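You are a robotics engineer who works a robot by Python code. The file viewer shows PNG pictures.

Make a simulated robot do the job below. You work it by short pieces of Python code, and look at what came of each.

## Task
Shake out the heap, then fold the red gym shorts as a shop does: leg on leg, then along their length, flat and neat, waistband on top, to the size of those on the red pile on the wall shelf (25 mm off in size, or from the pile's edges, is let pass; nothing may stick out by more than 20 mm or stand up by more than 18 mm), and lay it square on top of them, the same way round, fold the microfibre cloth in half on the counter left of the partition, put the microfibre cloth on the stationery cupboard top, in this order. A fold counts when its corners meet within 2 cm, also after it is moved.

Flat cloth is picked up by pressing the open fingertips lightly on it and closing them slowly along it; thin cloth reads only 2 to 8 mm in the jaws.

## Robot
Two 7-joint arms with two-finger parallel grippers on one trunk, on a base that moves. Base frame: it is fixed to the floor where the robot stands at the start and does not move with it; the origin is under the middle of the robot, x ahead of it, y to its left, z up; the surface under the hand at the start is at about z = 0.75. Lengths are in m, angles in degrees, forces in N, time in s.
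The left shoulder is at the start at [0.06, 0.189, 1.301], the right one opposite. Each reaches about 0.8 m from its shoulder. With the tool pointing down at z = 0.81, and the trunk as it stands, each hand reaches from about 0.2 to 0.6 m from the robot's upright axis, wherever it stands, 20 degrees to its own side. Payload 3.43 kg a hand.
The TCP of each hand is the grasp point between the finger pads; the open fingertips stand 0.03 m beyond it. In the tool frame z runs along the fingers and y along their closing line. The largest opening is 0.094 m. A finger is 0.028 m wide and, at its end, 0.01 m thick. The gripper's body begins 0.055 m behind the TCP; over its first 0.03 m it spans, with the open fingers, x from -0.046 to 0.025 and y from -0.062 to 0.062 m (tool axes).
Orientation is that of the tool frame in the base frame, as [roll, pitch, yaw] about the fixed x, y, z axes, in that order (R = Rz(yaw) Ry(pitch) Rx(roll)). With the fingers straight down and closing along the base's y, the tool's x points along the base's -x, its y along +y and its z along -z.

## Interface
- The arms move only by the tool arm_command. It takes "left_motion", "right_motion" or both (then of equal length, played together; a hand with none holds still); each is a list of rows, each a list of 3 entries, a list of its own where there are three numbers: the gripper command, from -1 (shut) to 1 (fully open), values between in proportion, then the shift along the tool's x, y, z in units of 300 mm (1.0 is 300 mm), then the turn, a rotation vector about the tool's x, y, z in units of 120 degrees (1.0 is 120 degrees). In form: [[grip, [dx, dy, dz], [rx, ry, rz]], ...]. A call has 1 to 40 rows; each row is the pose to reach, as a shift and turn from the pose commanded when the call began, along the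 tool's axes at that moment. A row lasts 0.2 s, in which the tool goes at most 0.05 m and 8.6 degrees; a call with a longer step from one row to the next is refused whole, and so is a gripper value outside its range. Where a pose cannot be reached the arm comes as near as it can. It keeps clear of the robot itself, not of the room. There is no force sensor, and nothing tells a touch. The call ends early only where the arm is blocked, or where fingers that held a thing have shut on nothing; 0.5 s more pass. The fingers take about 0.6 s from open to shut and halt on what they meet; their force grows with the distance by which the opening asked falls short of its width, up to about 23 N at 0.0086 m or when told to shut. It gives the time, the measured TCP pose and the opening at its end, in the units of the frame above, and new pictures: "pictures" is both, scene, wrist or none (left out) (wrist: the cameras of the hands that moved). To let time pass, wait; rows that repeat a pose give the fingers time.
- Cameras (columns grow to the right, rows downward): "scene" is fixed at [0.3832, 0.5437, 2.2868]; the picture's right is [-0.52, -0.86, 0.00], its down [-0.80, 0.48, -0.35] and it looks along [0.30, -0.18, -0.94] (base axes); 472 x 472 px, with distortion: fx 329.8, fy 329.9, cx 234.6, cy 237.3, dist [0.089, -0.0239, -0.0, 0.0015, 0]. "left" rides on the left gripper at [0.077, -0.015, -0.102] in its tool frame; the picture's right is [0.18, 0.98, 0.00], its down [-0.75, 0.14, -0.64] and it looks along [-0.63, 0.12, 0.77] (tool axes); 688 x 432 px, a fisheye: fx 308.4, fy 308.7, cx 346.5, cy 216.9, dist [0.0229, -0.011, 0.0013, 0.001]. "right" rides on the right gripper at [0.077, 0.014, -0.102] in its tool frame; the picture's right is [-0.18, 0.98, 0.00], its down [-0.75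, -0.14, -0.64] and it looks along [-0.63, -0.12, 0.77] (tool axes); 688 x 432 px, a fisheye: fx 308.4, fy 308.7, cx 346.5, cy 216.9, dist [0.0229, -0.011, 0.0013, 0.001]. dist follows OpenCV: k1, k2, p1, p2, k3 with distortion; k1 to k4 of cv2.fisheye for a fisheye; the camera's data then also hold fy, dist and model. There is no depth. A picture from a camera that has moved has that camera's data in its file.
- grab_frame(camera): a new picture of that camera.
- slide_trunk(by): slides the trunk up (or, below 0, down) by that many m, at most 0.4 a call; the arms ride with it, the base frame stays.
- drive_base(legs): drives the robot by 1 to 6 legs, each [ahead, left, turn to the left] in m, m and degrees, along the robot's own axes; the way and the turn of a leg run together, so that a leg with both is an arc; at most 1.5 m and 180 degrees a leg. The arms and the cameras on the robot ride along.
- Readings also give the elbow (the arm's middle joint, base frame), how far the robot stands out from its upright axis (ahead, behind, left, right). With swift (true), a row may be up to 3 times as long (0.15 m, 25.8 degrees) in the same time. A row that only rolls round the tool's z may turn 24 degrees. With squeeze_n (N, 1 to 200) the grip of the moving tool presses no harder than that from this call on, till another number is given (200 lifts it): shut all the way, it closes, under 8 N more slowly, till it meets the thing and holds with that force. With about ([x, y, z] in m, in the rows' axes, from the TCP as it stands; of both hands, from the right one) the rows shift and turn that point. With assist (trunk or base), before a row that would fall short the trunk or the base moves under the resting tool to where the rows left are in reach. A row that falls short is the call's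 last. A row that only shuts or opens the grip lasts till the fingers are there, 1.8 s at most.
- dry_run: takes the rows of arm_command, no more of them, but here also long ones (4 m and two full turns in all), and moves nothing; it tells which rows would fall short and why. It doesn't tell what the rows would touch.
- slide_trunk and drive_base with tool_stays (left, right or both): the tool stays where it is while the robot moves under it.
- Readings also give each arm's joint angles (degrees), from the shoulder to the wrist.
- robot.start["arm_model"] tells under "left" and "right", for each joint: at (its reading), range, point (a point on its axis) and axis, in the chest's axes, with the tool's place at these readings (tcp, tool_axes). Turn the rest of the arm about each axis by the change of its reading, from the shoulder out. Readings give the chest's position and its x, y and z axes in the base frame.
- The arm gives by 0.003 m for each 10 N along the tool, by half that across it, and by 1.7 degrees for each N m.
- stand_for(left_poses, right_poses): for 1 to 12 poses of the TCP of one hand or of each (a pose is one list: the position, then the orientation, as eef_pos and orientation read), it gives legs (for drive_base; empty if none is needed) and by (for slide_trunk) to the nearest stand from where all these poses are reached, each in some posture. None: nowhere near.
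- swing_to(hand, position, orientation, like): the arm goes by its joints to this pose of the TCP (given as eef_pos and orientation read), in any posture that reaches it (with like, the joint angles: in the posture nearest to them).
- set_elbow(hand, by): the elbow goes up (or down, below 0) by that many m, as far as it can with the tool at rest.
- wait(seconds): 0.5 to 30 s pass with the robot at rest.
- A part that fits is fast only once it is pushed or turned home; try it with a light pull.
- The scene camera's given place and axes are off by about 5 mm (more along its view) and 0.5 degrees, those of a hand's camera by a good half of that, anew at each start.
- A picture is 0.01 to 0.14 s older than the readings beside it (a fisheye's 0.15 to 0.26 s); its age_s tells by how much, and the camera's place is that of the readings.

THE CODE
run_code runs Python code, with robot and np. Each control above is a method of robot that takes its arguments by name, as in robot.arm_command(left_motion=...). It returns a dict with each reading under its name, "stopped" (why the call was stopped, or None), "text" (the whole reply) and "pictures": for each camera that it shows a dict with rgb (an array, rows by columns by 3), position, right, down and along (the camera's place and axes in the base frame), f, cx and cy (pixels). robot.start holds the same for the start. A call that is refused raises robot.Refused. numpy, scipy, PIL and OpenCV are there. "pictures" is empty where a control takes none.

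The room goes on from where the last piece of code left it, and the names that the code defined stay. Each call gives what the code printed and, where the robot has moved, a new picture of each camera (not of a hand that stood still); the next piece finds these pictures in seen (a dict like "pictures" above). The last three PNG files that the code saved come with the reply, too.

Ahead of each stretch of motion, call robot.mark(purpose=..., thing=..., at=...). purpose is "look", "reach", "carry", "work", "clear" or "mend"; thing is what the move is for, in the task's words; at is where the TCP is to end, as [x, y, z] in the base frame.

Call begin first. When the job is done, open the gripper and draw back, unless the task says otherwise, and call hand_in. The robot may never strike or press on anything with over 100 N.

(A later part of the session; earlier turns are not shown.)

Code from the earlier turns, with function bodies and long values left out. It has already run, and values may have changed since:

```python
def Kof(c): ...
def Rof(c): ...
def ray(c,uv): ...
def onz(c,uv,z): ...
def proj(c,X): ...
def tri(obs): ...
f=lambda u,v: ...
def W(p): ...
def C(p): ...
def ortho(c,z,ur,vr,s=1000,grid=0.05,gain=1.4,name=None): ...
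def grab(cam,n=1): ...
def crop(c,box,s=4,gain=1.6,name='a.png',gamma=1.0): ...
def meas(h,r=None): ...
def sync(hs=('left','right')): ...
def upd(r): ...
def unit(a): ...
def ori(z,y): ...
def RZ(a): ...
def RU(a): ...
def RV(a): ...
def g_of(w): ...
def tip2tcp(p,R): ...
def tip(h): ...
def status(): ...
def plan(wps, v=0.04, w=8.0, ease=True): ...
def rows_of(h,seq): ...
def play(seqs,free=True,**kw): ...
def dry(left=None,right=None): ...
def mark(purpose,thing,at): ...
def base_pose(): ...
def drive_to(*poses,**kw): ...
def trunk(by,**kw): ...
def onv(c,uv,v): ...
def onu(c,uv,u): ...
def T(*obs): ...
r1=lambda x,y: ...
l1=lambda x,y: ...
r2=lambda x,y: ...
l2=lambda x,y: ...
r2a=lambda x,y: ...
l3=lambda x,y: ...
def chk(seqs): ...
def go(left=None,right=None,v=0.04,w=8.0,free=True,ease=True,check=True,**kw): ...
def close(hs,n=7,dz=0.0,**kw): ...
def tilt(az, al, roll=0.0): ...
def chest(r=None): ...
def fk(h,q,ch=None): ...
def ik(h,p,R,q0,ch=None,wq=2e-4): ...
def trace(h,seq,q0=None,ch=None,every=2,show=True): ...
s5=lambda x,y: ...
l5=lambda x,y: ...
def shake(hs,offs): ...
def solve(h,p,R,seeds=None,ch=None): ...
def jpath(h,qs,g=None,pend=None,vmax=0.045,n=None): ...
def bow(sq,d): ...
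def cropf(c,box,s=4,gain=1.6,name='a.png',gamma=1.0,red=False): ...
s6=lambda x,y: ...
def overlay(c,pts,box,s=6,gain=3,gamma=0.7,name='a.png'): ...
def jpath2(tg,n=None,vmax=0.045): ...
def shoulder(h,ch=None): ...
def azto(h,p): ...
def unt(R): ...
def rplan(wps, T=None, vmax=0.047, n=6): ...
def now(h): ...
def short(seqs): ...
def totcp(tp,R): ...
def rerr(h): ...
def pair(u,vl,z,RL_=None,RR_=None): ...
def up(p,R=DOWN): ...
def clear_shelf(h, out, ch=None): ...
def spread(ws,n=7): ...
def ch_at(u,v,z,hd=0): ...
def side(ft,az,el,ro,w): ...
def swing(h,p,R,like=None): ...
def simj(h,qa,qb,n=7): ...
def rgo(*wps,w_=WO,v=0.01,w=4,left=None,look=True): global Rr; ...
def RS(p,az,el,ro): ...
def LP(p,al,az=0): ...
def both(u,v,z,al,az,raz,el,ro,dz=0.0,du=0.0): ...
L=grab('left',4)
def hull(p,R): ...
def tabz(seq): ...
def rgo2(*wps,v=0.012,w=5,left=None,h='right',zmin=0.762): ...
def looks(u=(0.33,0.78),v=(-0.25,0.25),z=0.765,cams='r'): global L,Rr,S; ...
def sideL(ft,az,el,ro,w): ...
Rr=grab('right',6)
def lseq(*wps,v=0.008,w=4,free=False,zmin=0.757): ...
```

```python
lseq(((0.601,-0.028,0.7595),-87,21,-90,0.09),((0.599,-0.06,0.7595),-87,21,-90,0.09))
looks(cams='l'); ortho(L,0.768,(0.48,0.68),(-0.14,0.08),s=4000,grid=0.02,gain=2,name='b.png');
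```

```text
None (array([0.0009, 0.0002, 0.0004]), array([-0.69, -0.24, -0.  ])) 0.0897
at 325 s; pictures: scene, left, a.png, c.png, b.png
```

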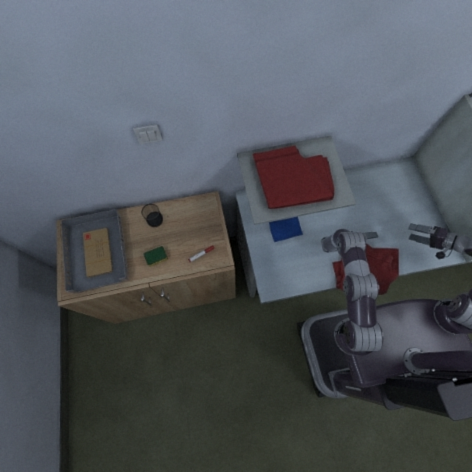

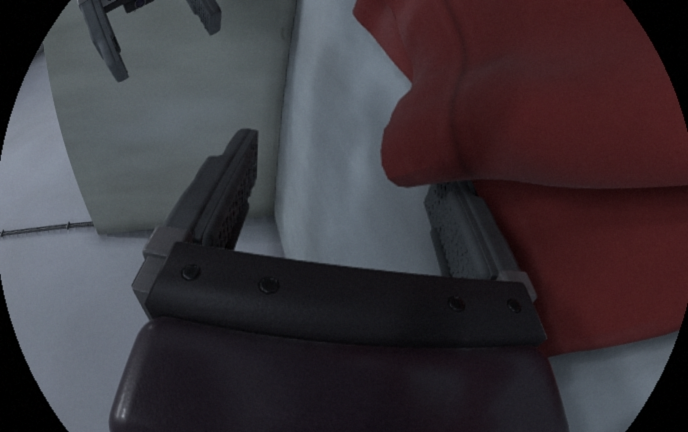

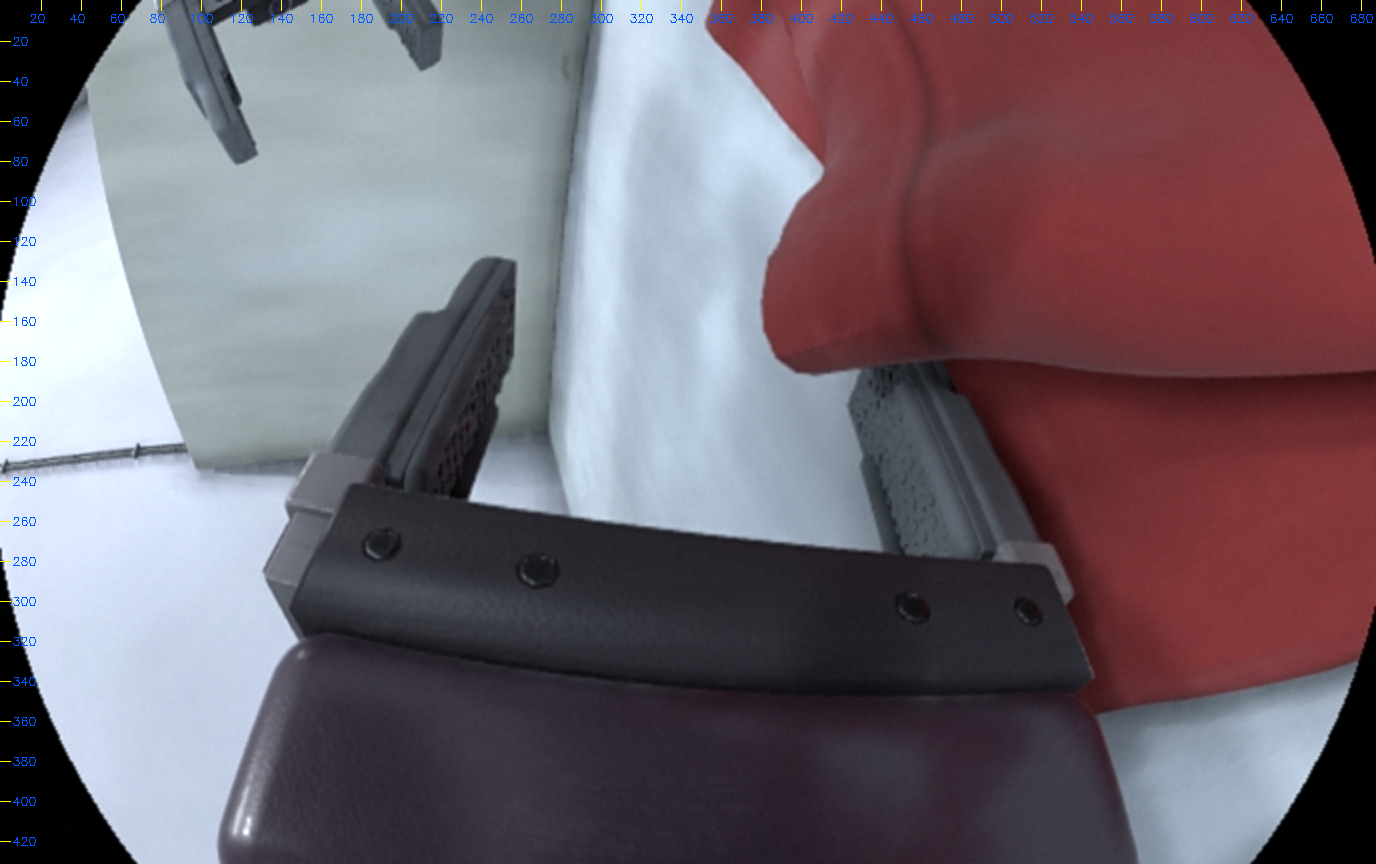

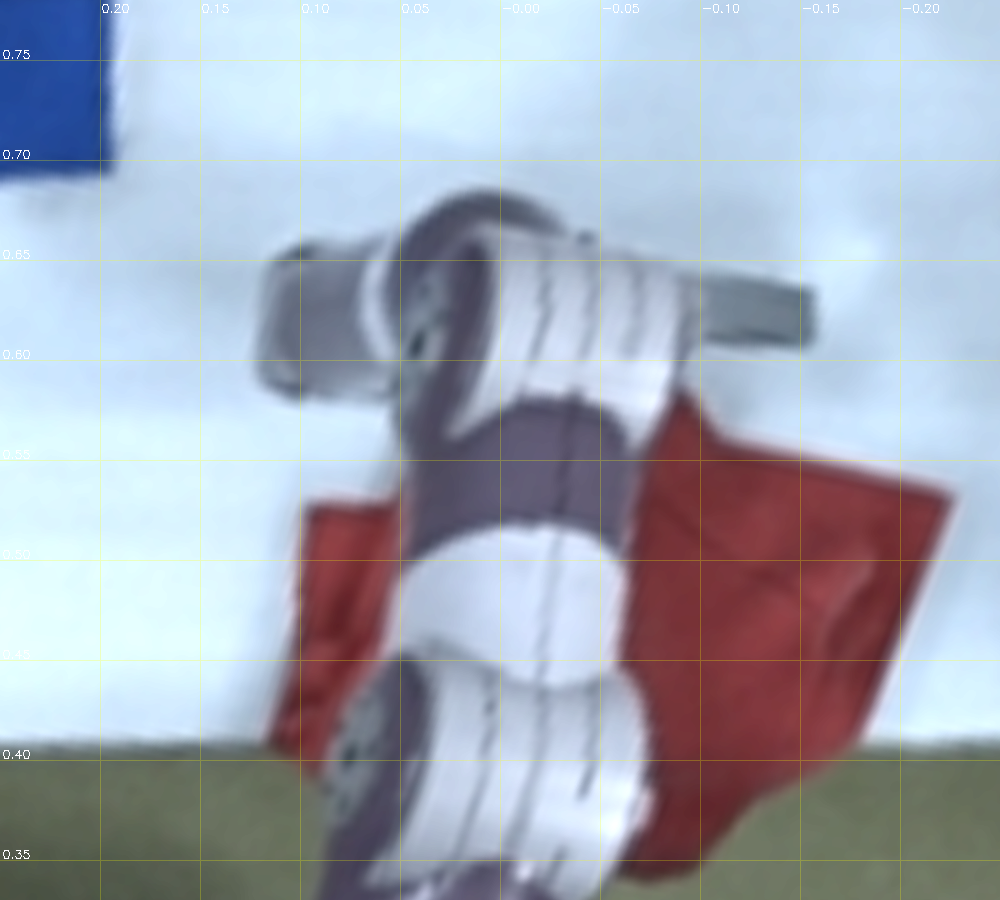

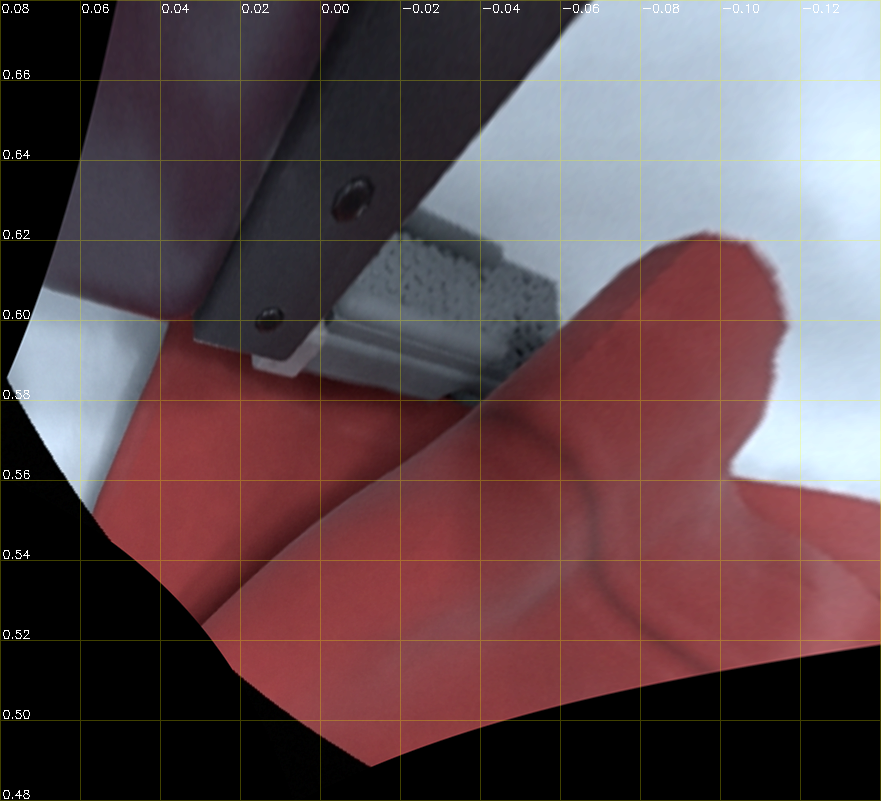

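```python
def rseq(*wps,v=0.008,w=5,free=False,zmin=0.757):
    s=plan({'right':[side(ft,az,el,ro,w_)+(g_of(w_) if w_>0.009 else -1.0,) for ft,az,el,ro,w_ in wps]},v=v,w=w)
    sh=short(s); tz=tabz(s['right']); assert not sh and tz>zmin,(sh,tz)
    r=play(s,free=free); print(r['stopped'],rerr('right'),r['right_grip_width']); return r
mark('work','red gym shorts',(0.515,-0.12,0.79))
rseq(((0.53,-0.14,0.83),55,38,90,0.03),((0.522,-0.104,0.785),60,42,90,0.015),((0.522,-0.102,0.764),60,42,90,0.015),v=[0.025,0.02,0.008])
looks(cams='l')
```

```text
None (array([ 0.0002, -0.0007,  0.0001]), array([ 0.17, -0.1 , -0.1 ])) 0.0152
at 328 s; pictures: scene, right, a.png, c.png
```

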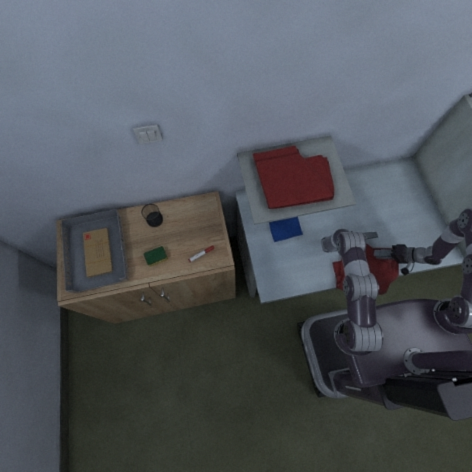

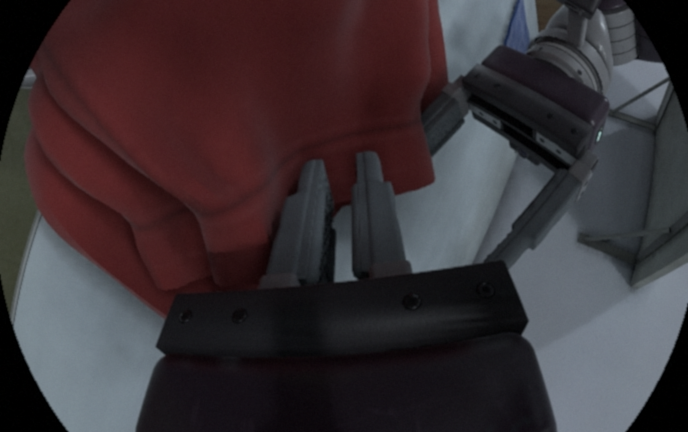

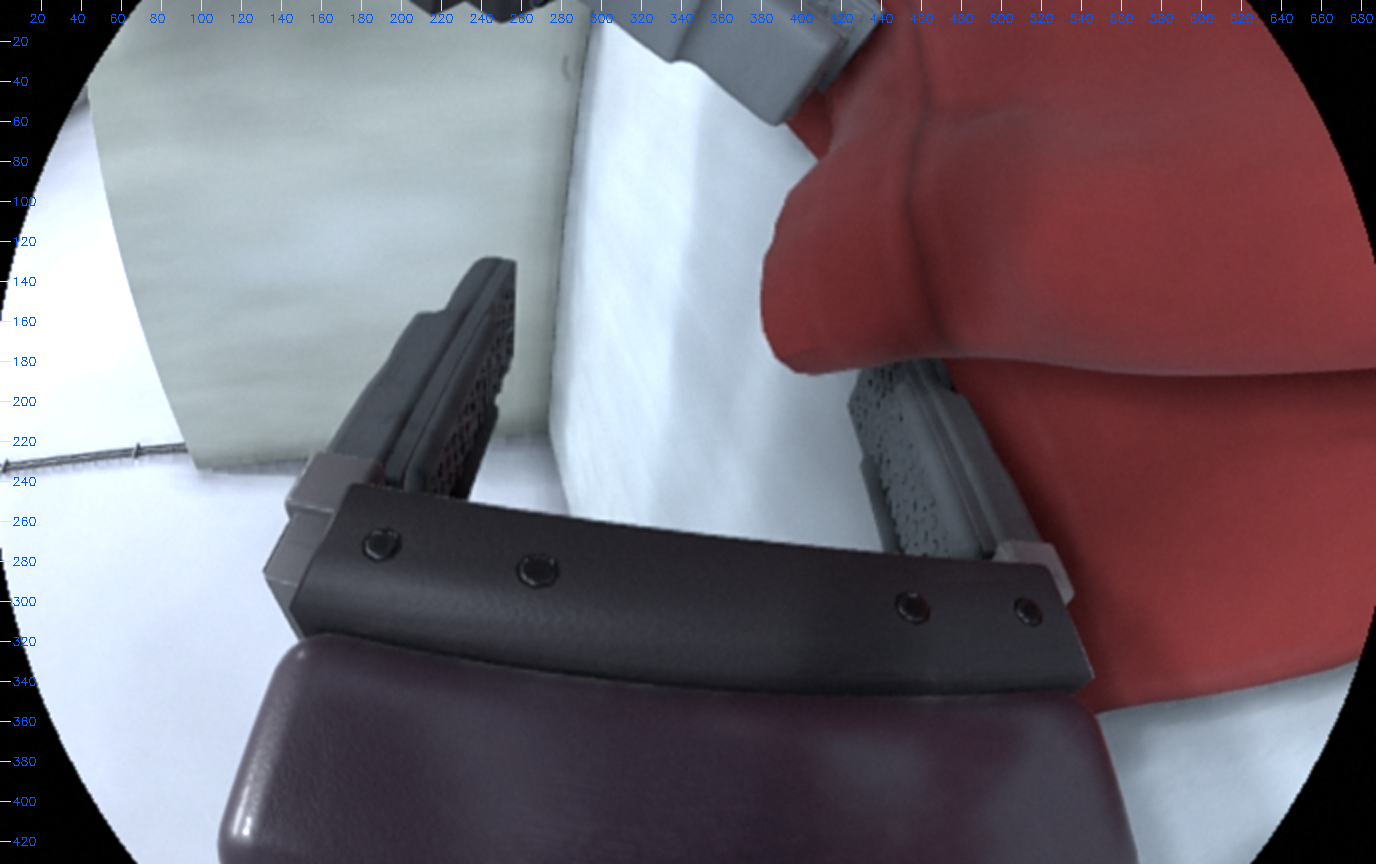

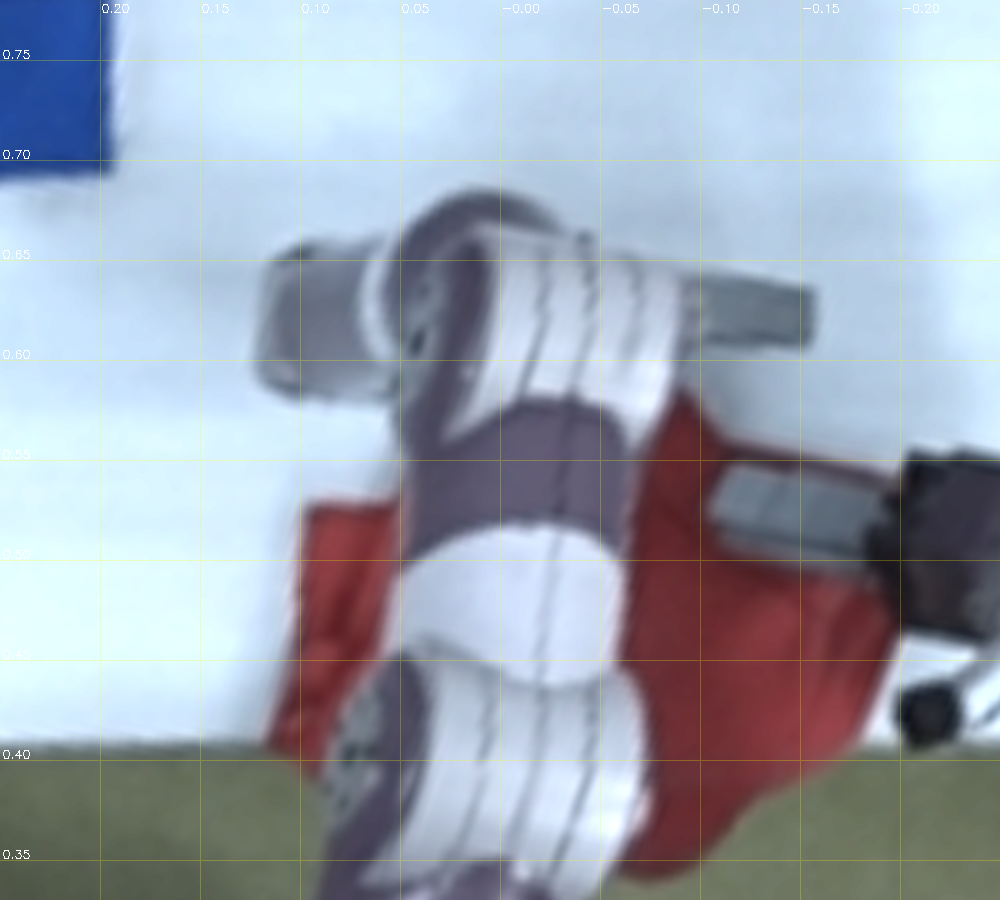

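```python
rseq(((0.522,-0.102,0.7585),60,42,90,0.015))
lseq(((0.59,-0.063,0.764),-90,22,-90,0.08),((0.565,-0.072,0.765),-95,23,-90,0.075),v=0.007)
looks(cams='lr')
```

```text
None (array([-0.0001, -0.0005,  0.0019]), array([ 0.35, -0.2 , -0.1 ])) 0.0144
None (array([0.0005, 0.0006, 0.0004]), array([-0.32, -0.27,  0.1 ])) 0.0752
at 330 s; pictures: scene, right, left, b.png, a.png, c.png
```

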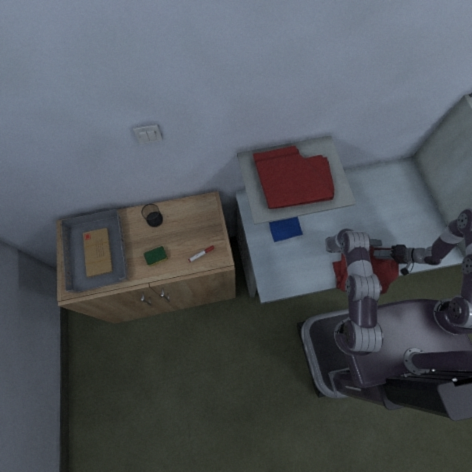

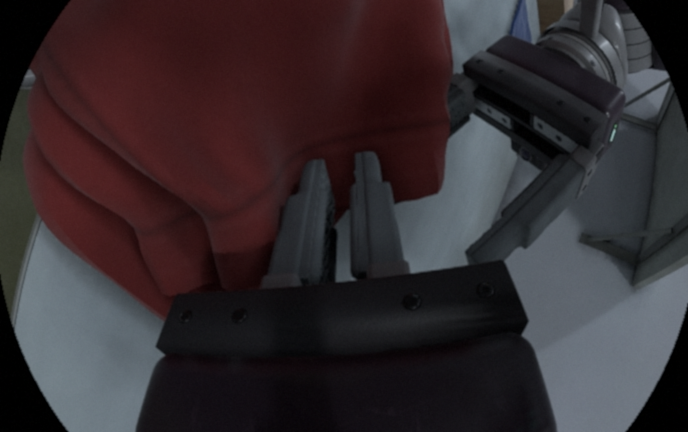

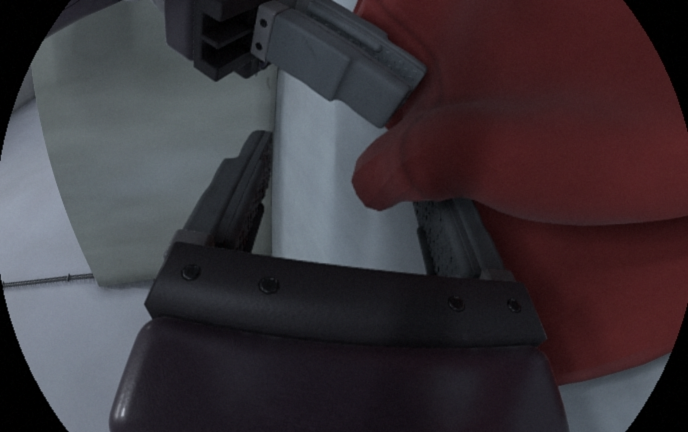

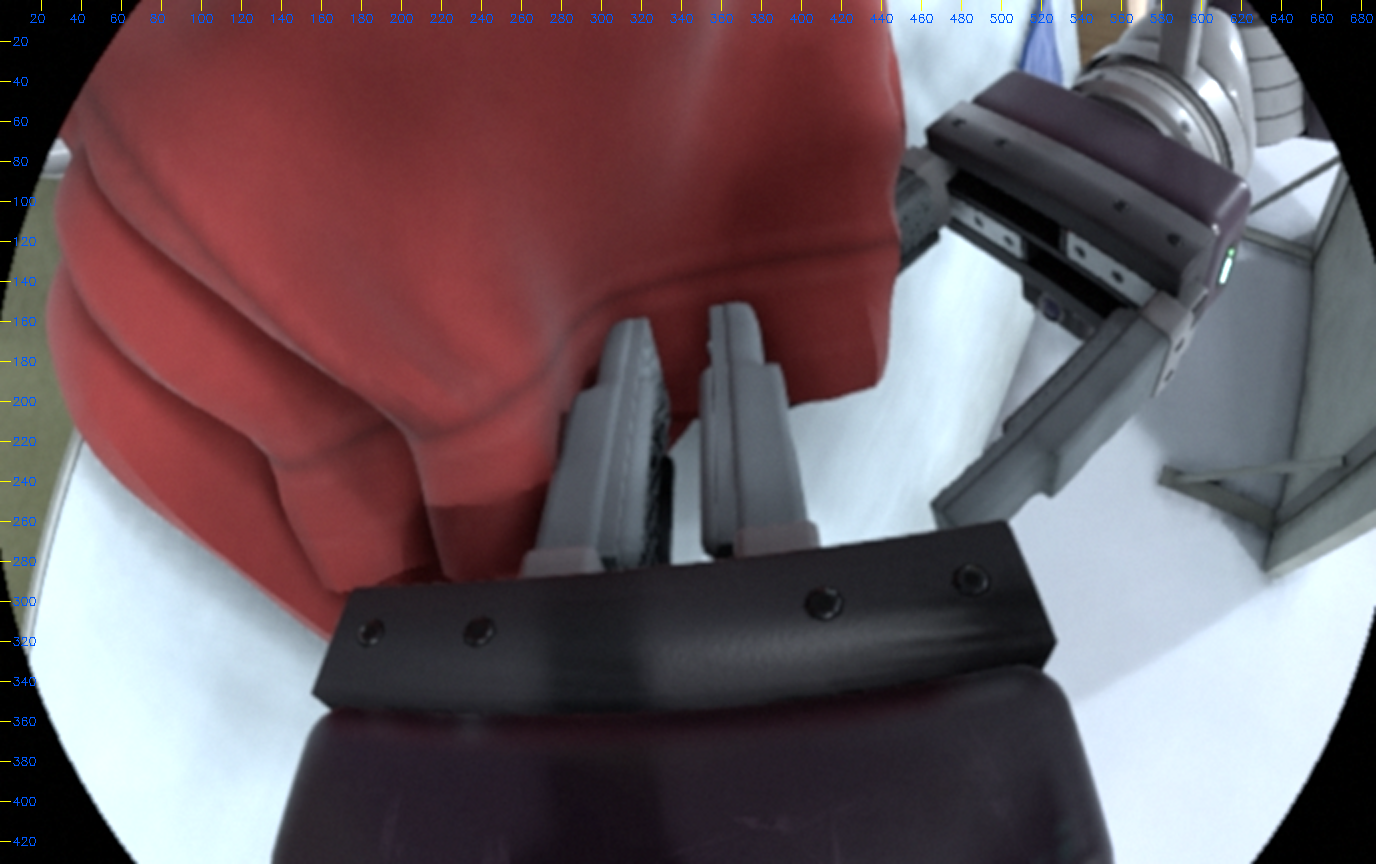

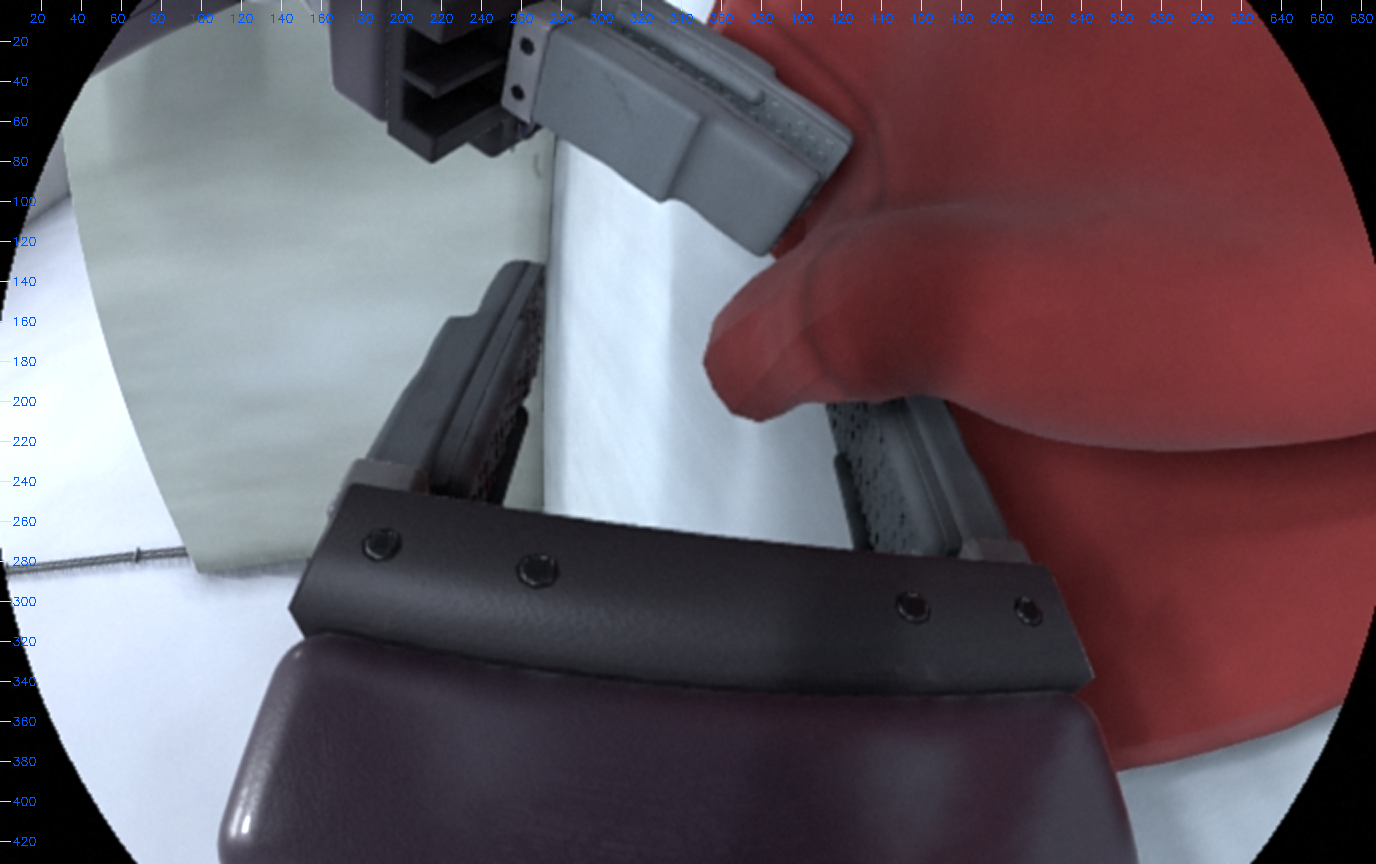

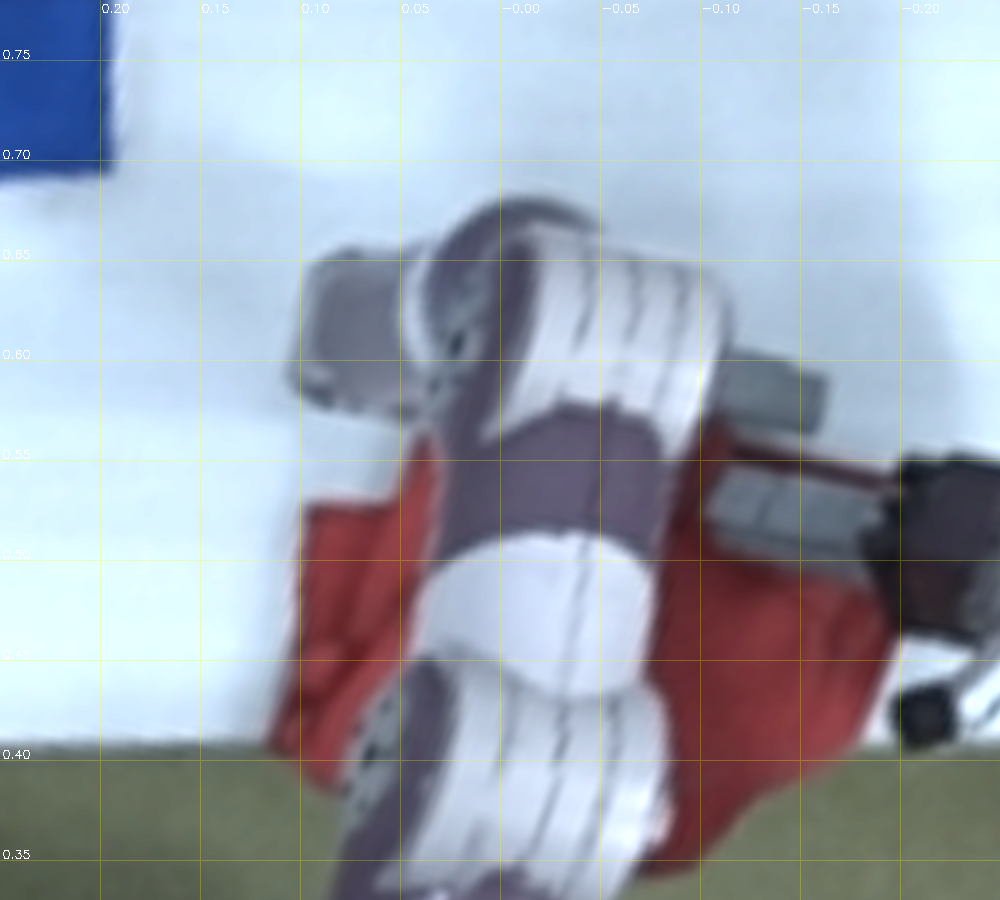

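```python
lseq(((0.565,-0.072,0.768),-95,27,-90,0.045),((0.565,-0.072,0.77),-95,30,-90,0.02),((0.565,-0.072,0.772),-95,31,-90,0.008),((0.565,-0.072,0.772),-95,31,-90,0.008),v=0.006,w=3,free=True,zmin=0.758)
status(); looks(cams='lr')
```

```text
None (array([0., 0., 0.]), array([0., 0., 0.])) 0.0084
t 331.0 stopped None base [0.1321 0.0205] 0.2 chest z 1.1079
  left tcp [ 0.5678 -0.0509  0.795 ] tip [ 0.5656 -0.0767  0.7798] z [-0.07 -0.86 -0.51] y [ 0.05  0.5  -0.86] w 0.0084 err [0. 0. 0.] 
      q [-12.6, 67.0, 15.3, 85.3, -90.0, -58.7, 103.8] elb [0.492 0.146 1.157]
  right tcp [ 0.5151 -0.1144  0.7897] tip [ 0.5264 -0.095   0.7698] z [ 0.38  0.65 -0.66] y [0.33 0.57 0.75] w 0.0144 err [ 0.0001 -0.0003  0.0018] 
      q [18.3, 56.6, 20.5, 118.4, -65.7, -53.3, 70.9] elb [ 0.474 -0.259  1.197]
at 331 s; pictures: scene, left, b.png, a.png, c.png
```

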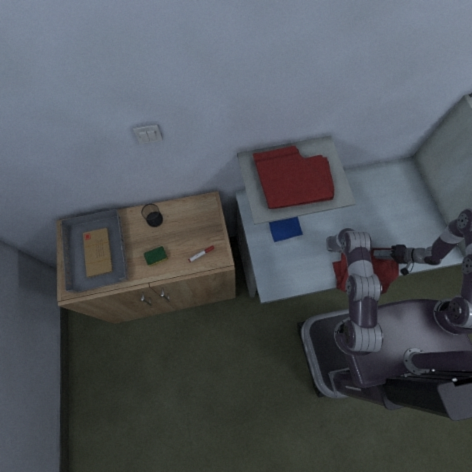

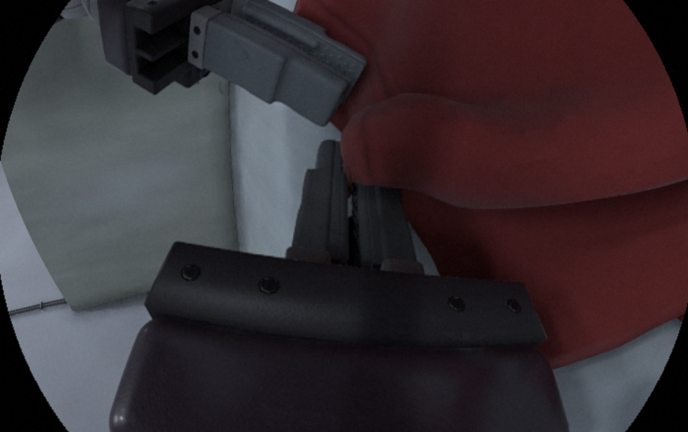

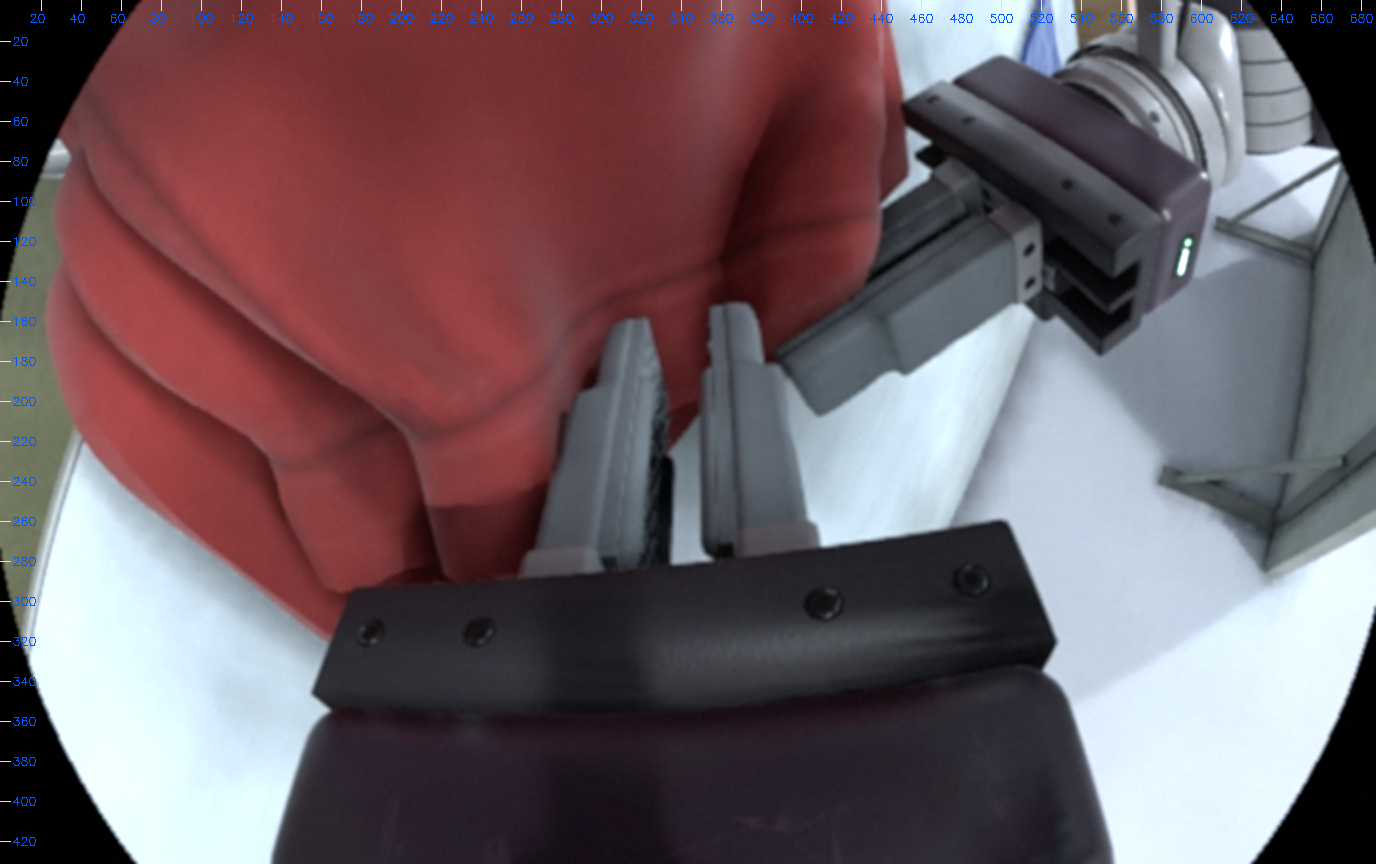

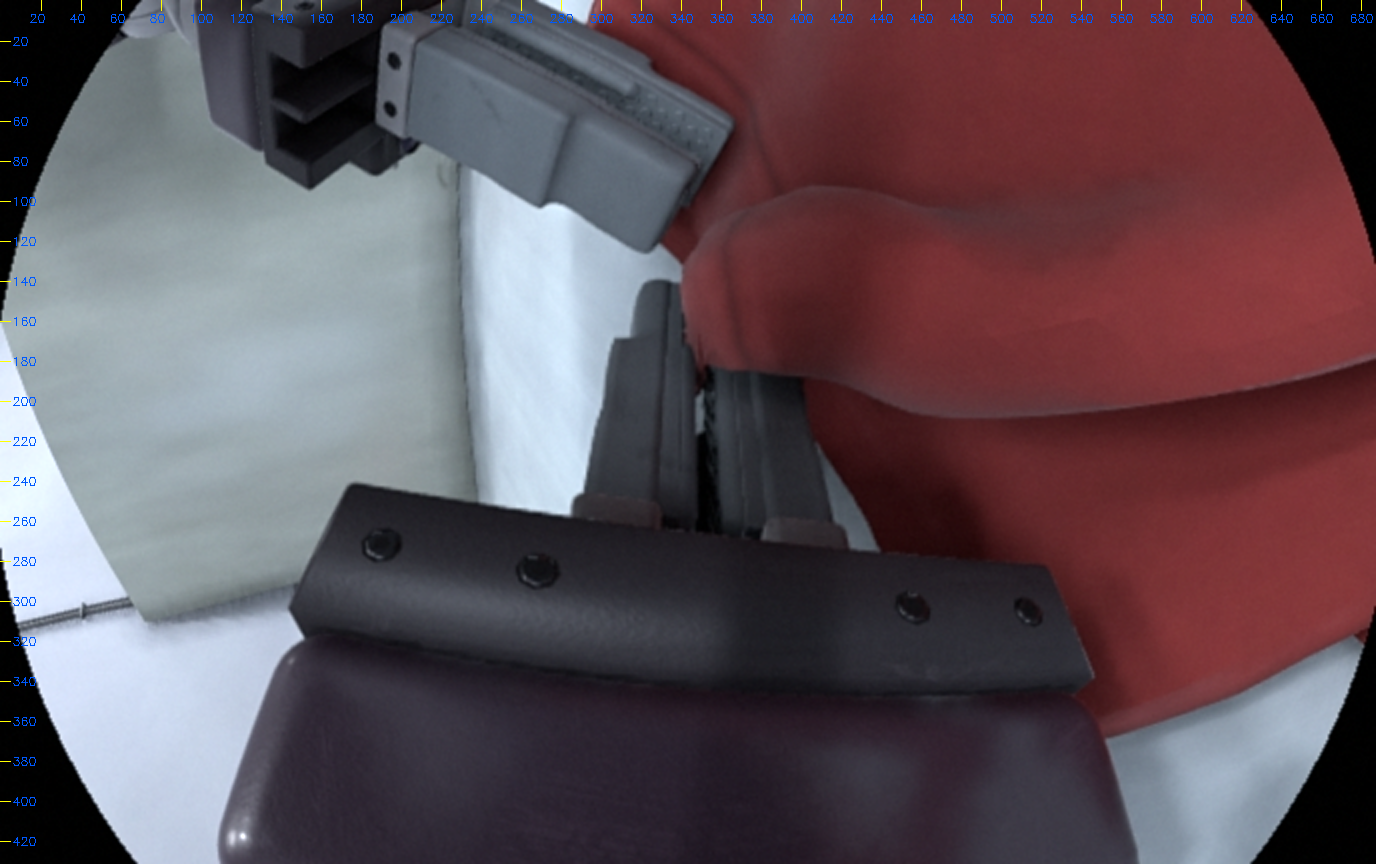

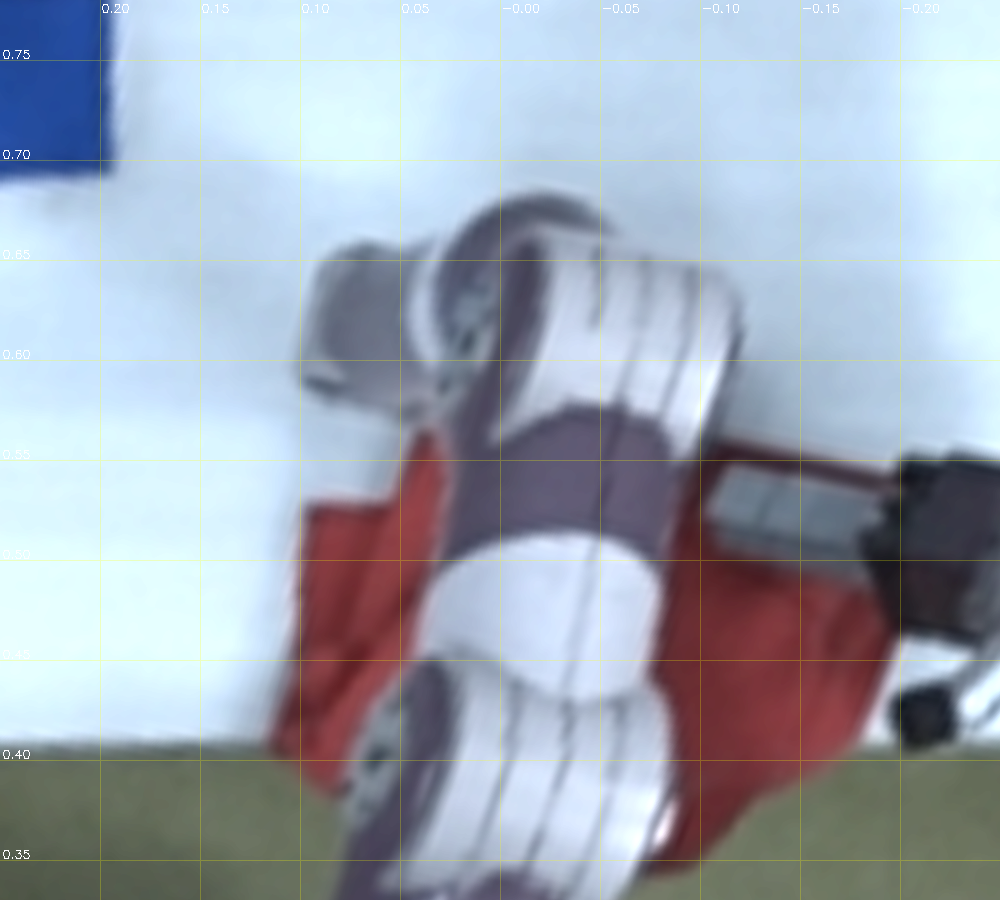

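```python
WL=0.0084
def LS(p,az,el,ro=-90): return sideL(p,az,el,ro,WL)
sync()
s=plan({'left':[LS((0.565,-0.07,0.774),-95,31)+(-1.0,),LS((0.585,-0.025,0.81),-78,27)+(None,),LS((0.605,0.035,0.86),-58,18)+(None,),LS((0.61,0.06,0.90),-50,10)+(None,)],
        'right':[side((0.515,-0.12,0.795),60,41,90,0.02)+(g_of(0.02),),side((0.52,-0.16,0.83),58,35,90,0.05)+(g_of(0.05),),side((0.54,-0.185,0.83),57,28,90,0.08)+(g_of(0.08),),side((0.55,-0.19,0.82),56,22,90,0.09)+(g_of(0.09),)]},v=0.02,w=6)
print(short(s),tabz(s['left']),tabz(s['right'])); assert not short(s)
mark('work','red gym shorts',LS((0.61,0.06,0.90),-50,10)[0])
r=play(s); status(); looks(cams='lr')
```

```text
[] 0.77 0.787
t 333.9 stopped None base [0.1321 0.0205] 0.2 chest z 1.1078
  left tcp [0.5918 0.0815 0.9149] tip [0.6108 0.0589 0.9096] z [ 0.63 -0.76 -0.18] y [-0.11  0.13 -0.98] w 0.008 err [0. 0. 0.] 
      q [5.3, 45.2, 30.9, 112.0, -54.8, -84.5, 83.3] elb [0.464 0.238 1.224]
  right tcp [ 0.5456 -0.1974  0.8757] tip [ 0.5611 -0.1744  0.8643] z [ 0.52  0.77 -0.38] y [0.21 0.32 0.92] w 0.0908 err [0. 0. 0.] 
      q [37.6, 54.9, 12.9, 115.7, -91.9, -67.5, 85.9] elb [ 0.424 -0.343  1.227]
at 334 s; pictures: scene, right, left, b.png, a.png, c.png
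```

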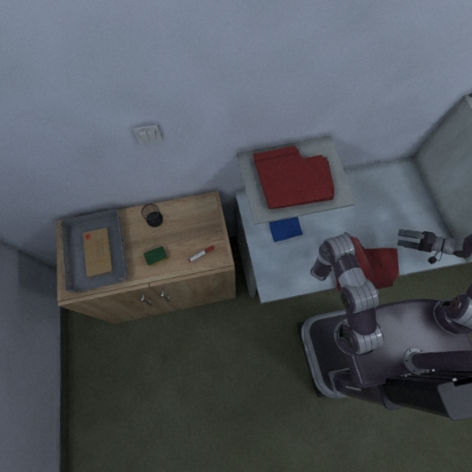

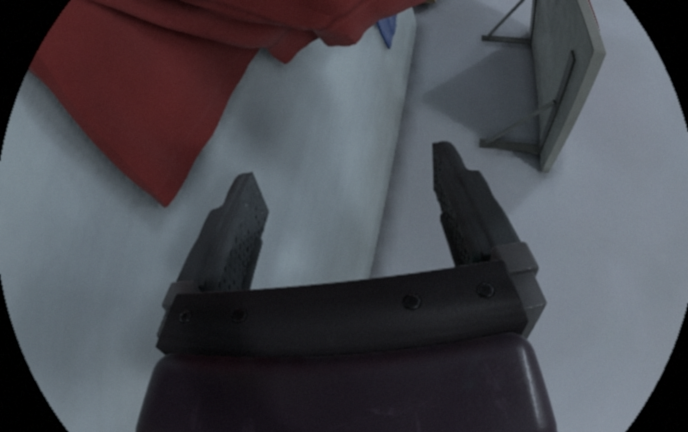

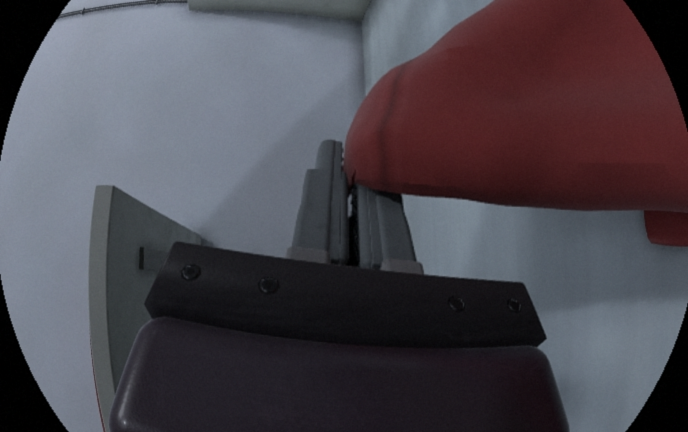

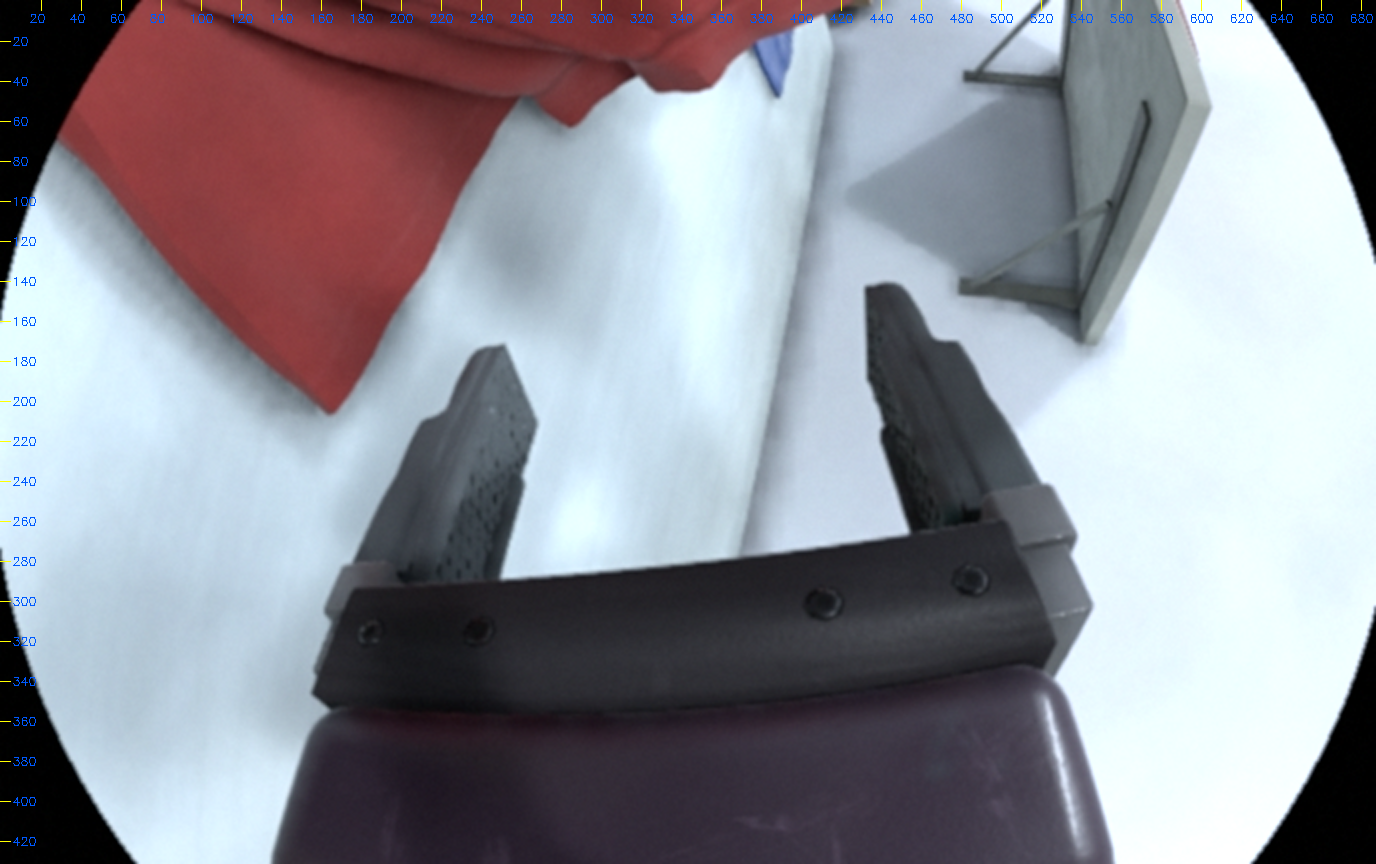

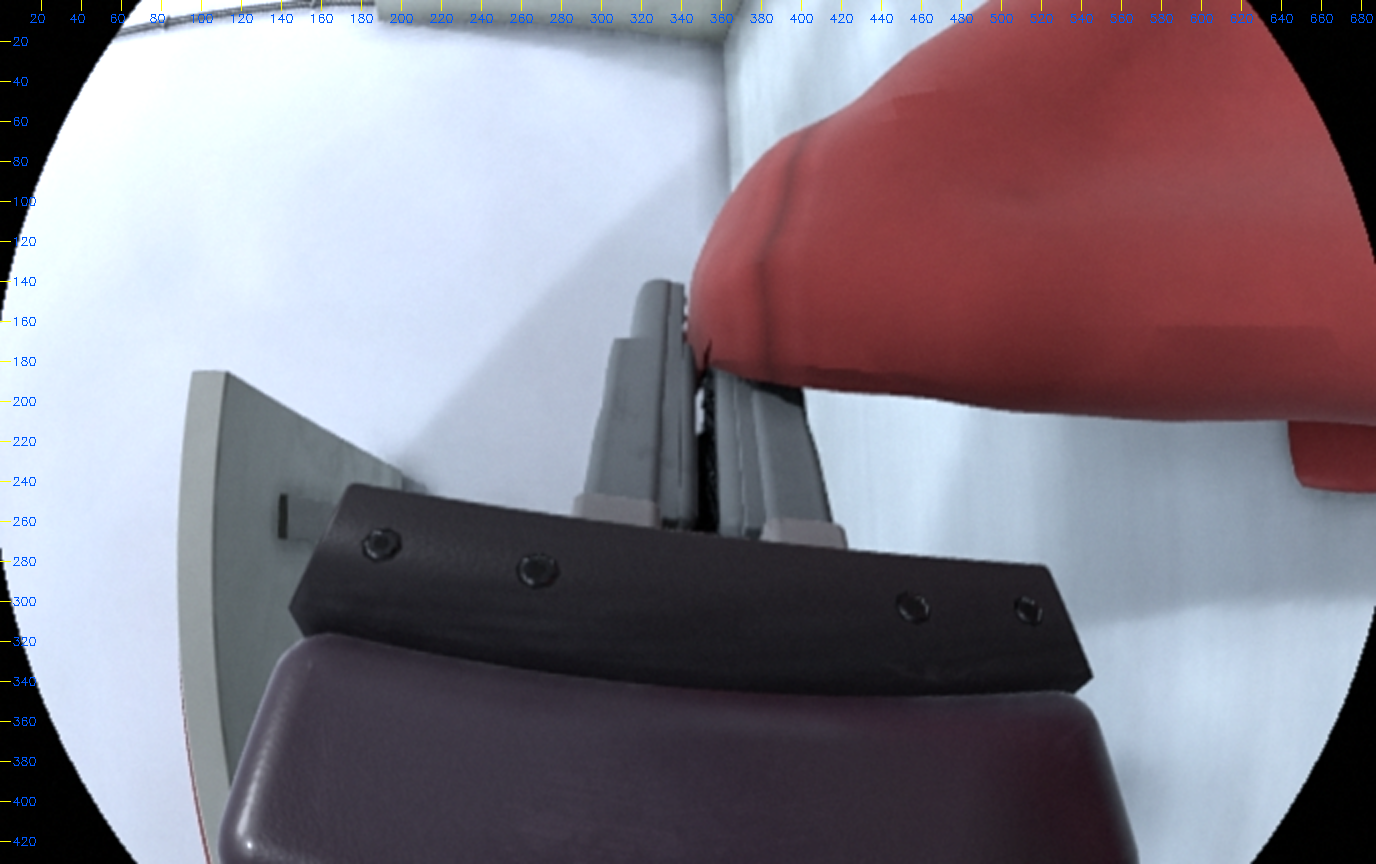

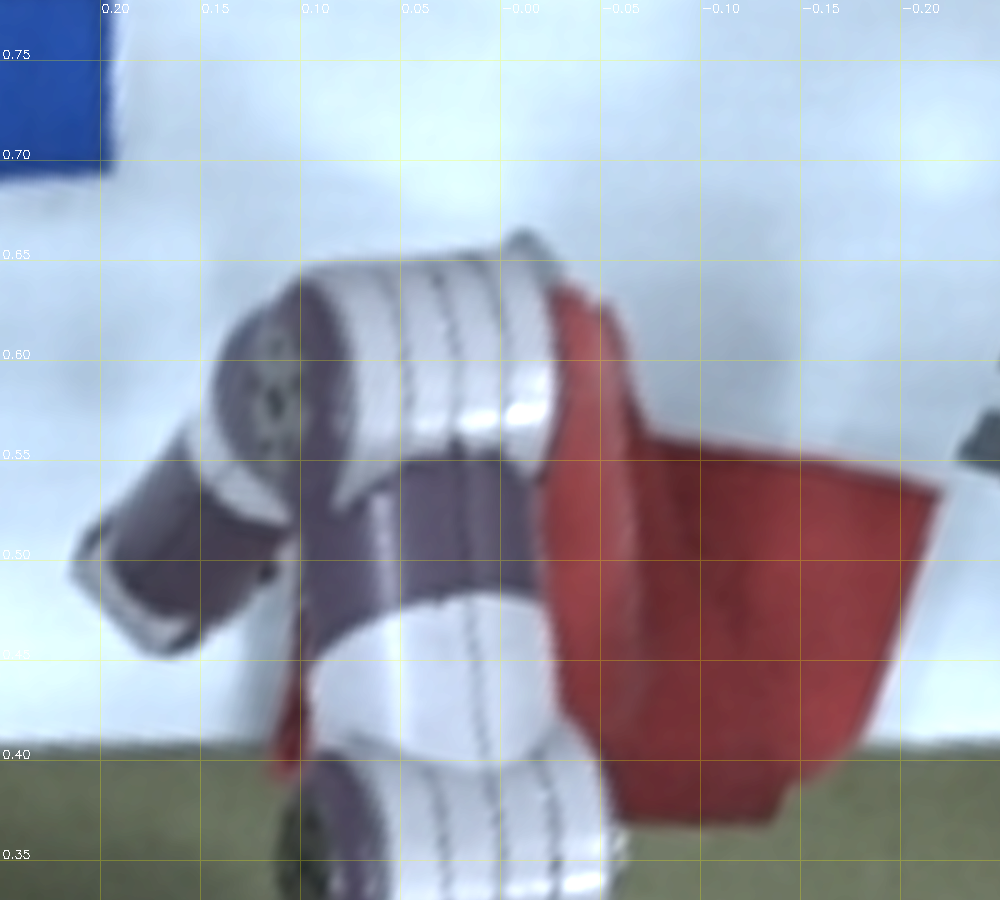

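```python
R50=Rr
print(C(R50['position']))
for z in (0.752,0.765,0.78,0.80): print(z,[C(onz(R50,px,z))[0].round(3)[:2] for px in [(285,62),(262,48),(330,45),(352,44),(318,33)]])
cropf(R50,(180,0,420,120),s=6,gain=2.5,name='a.png')
```

```text
[ 0.4317 -0.2275  0.9277]
0.752 [array([ 0.609, -0.046]), array([ 0.576, -0.057]), array([0.67 , 0.034]), array([0.718, 0.083]), array([0.64 , 0.026])]
0.765 [array([ 0.596, -0.06 ]), array([ 0.565, -0.07 ]), array([0.652, 0.015]), array([0.697, 0.06 ]), array([0.625, 0.007])]
0.78 [array([ 0.581, -0.075]), array([ 0.553, -0.084]), array([ 0.632, -0.008]), array([0.672, 0.034]), array([ 0.607, -0.015])]
0.8 [array([ 0.561, -0.096]), array([ 0.537, -0.104]), array([ 0.605, -0.038]), array([ 0.64 , -0.002]), array([ 0.583, -0.044])]
at 334 s; pictures: a.png
```

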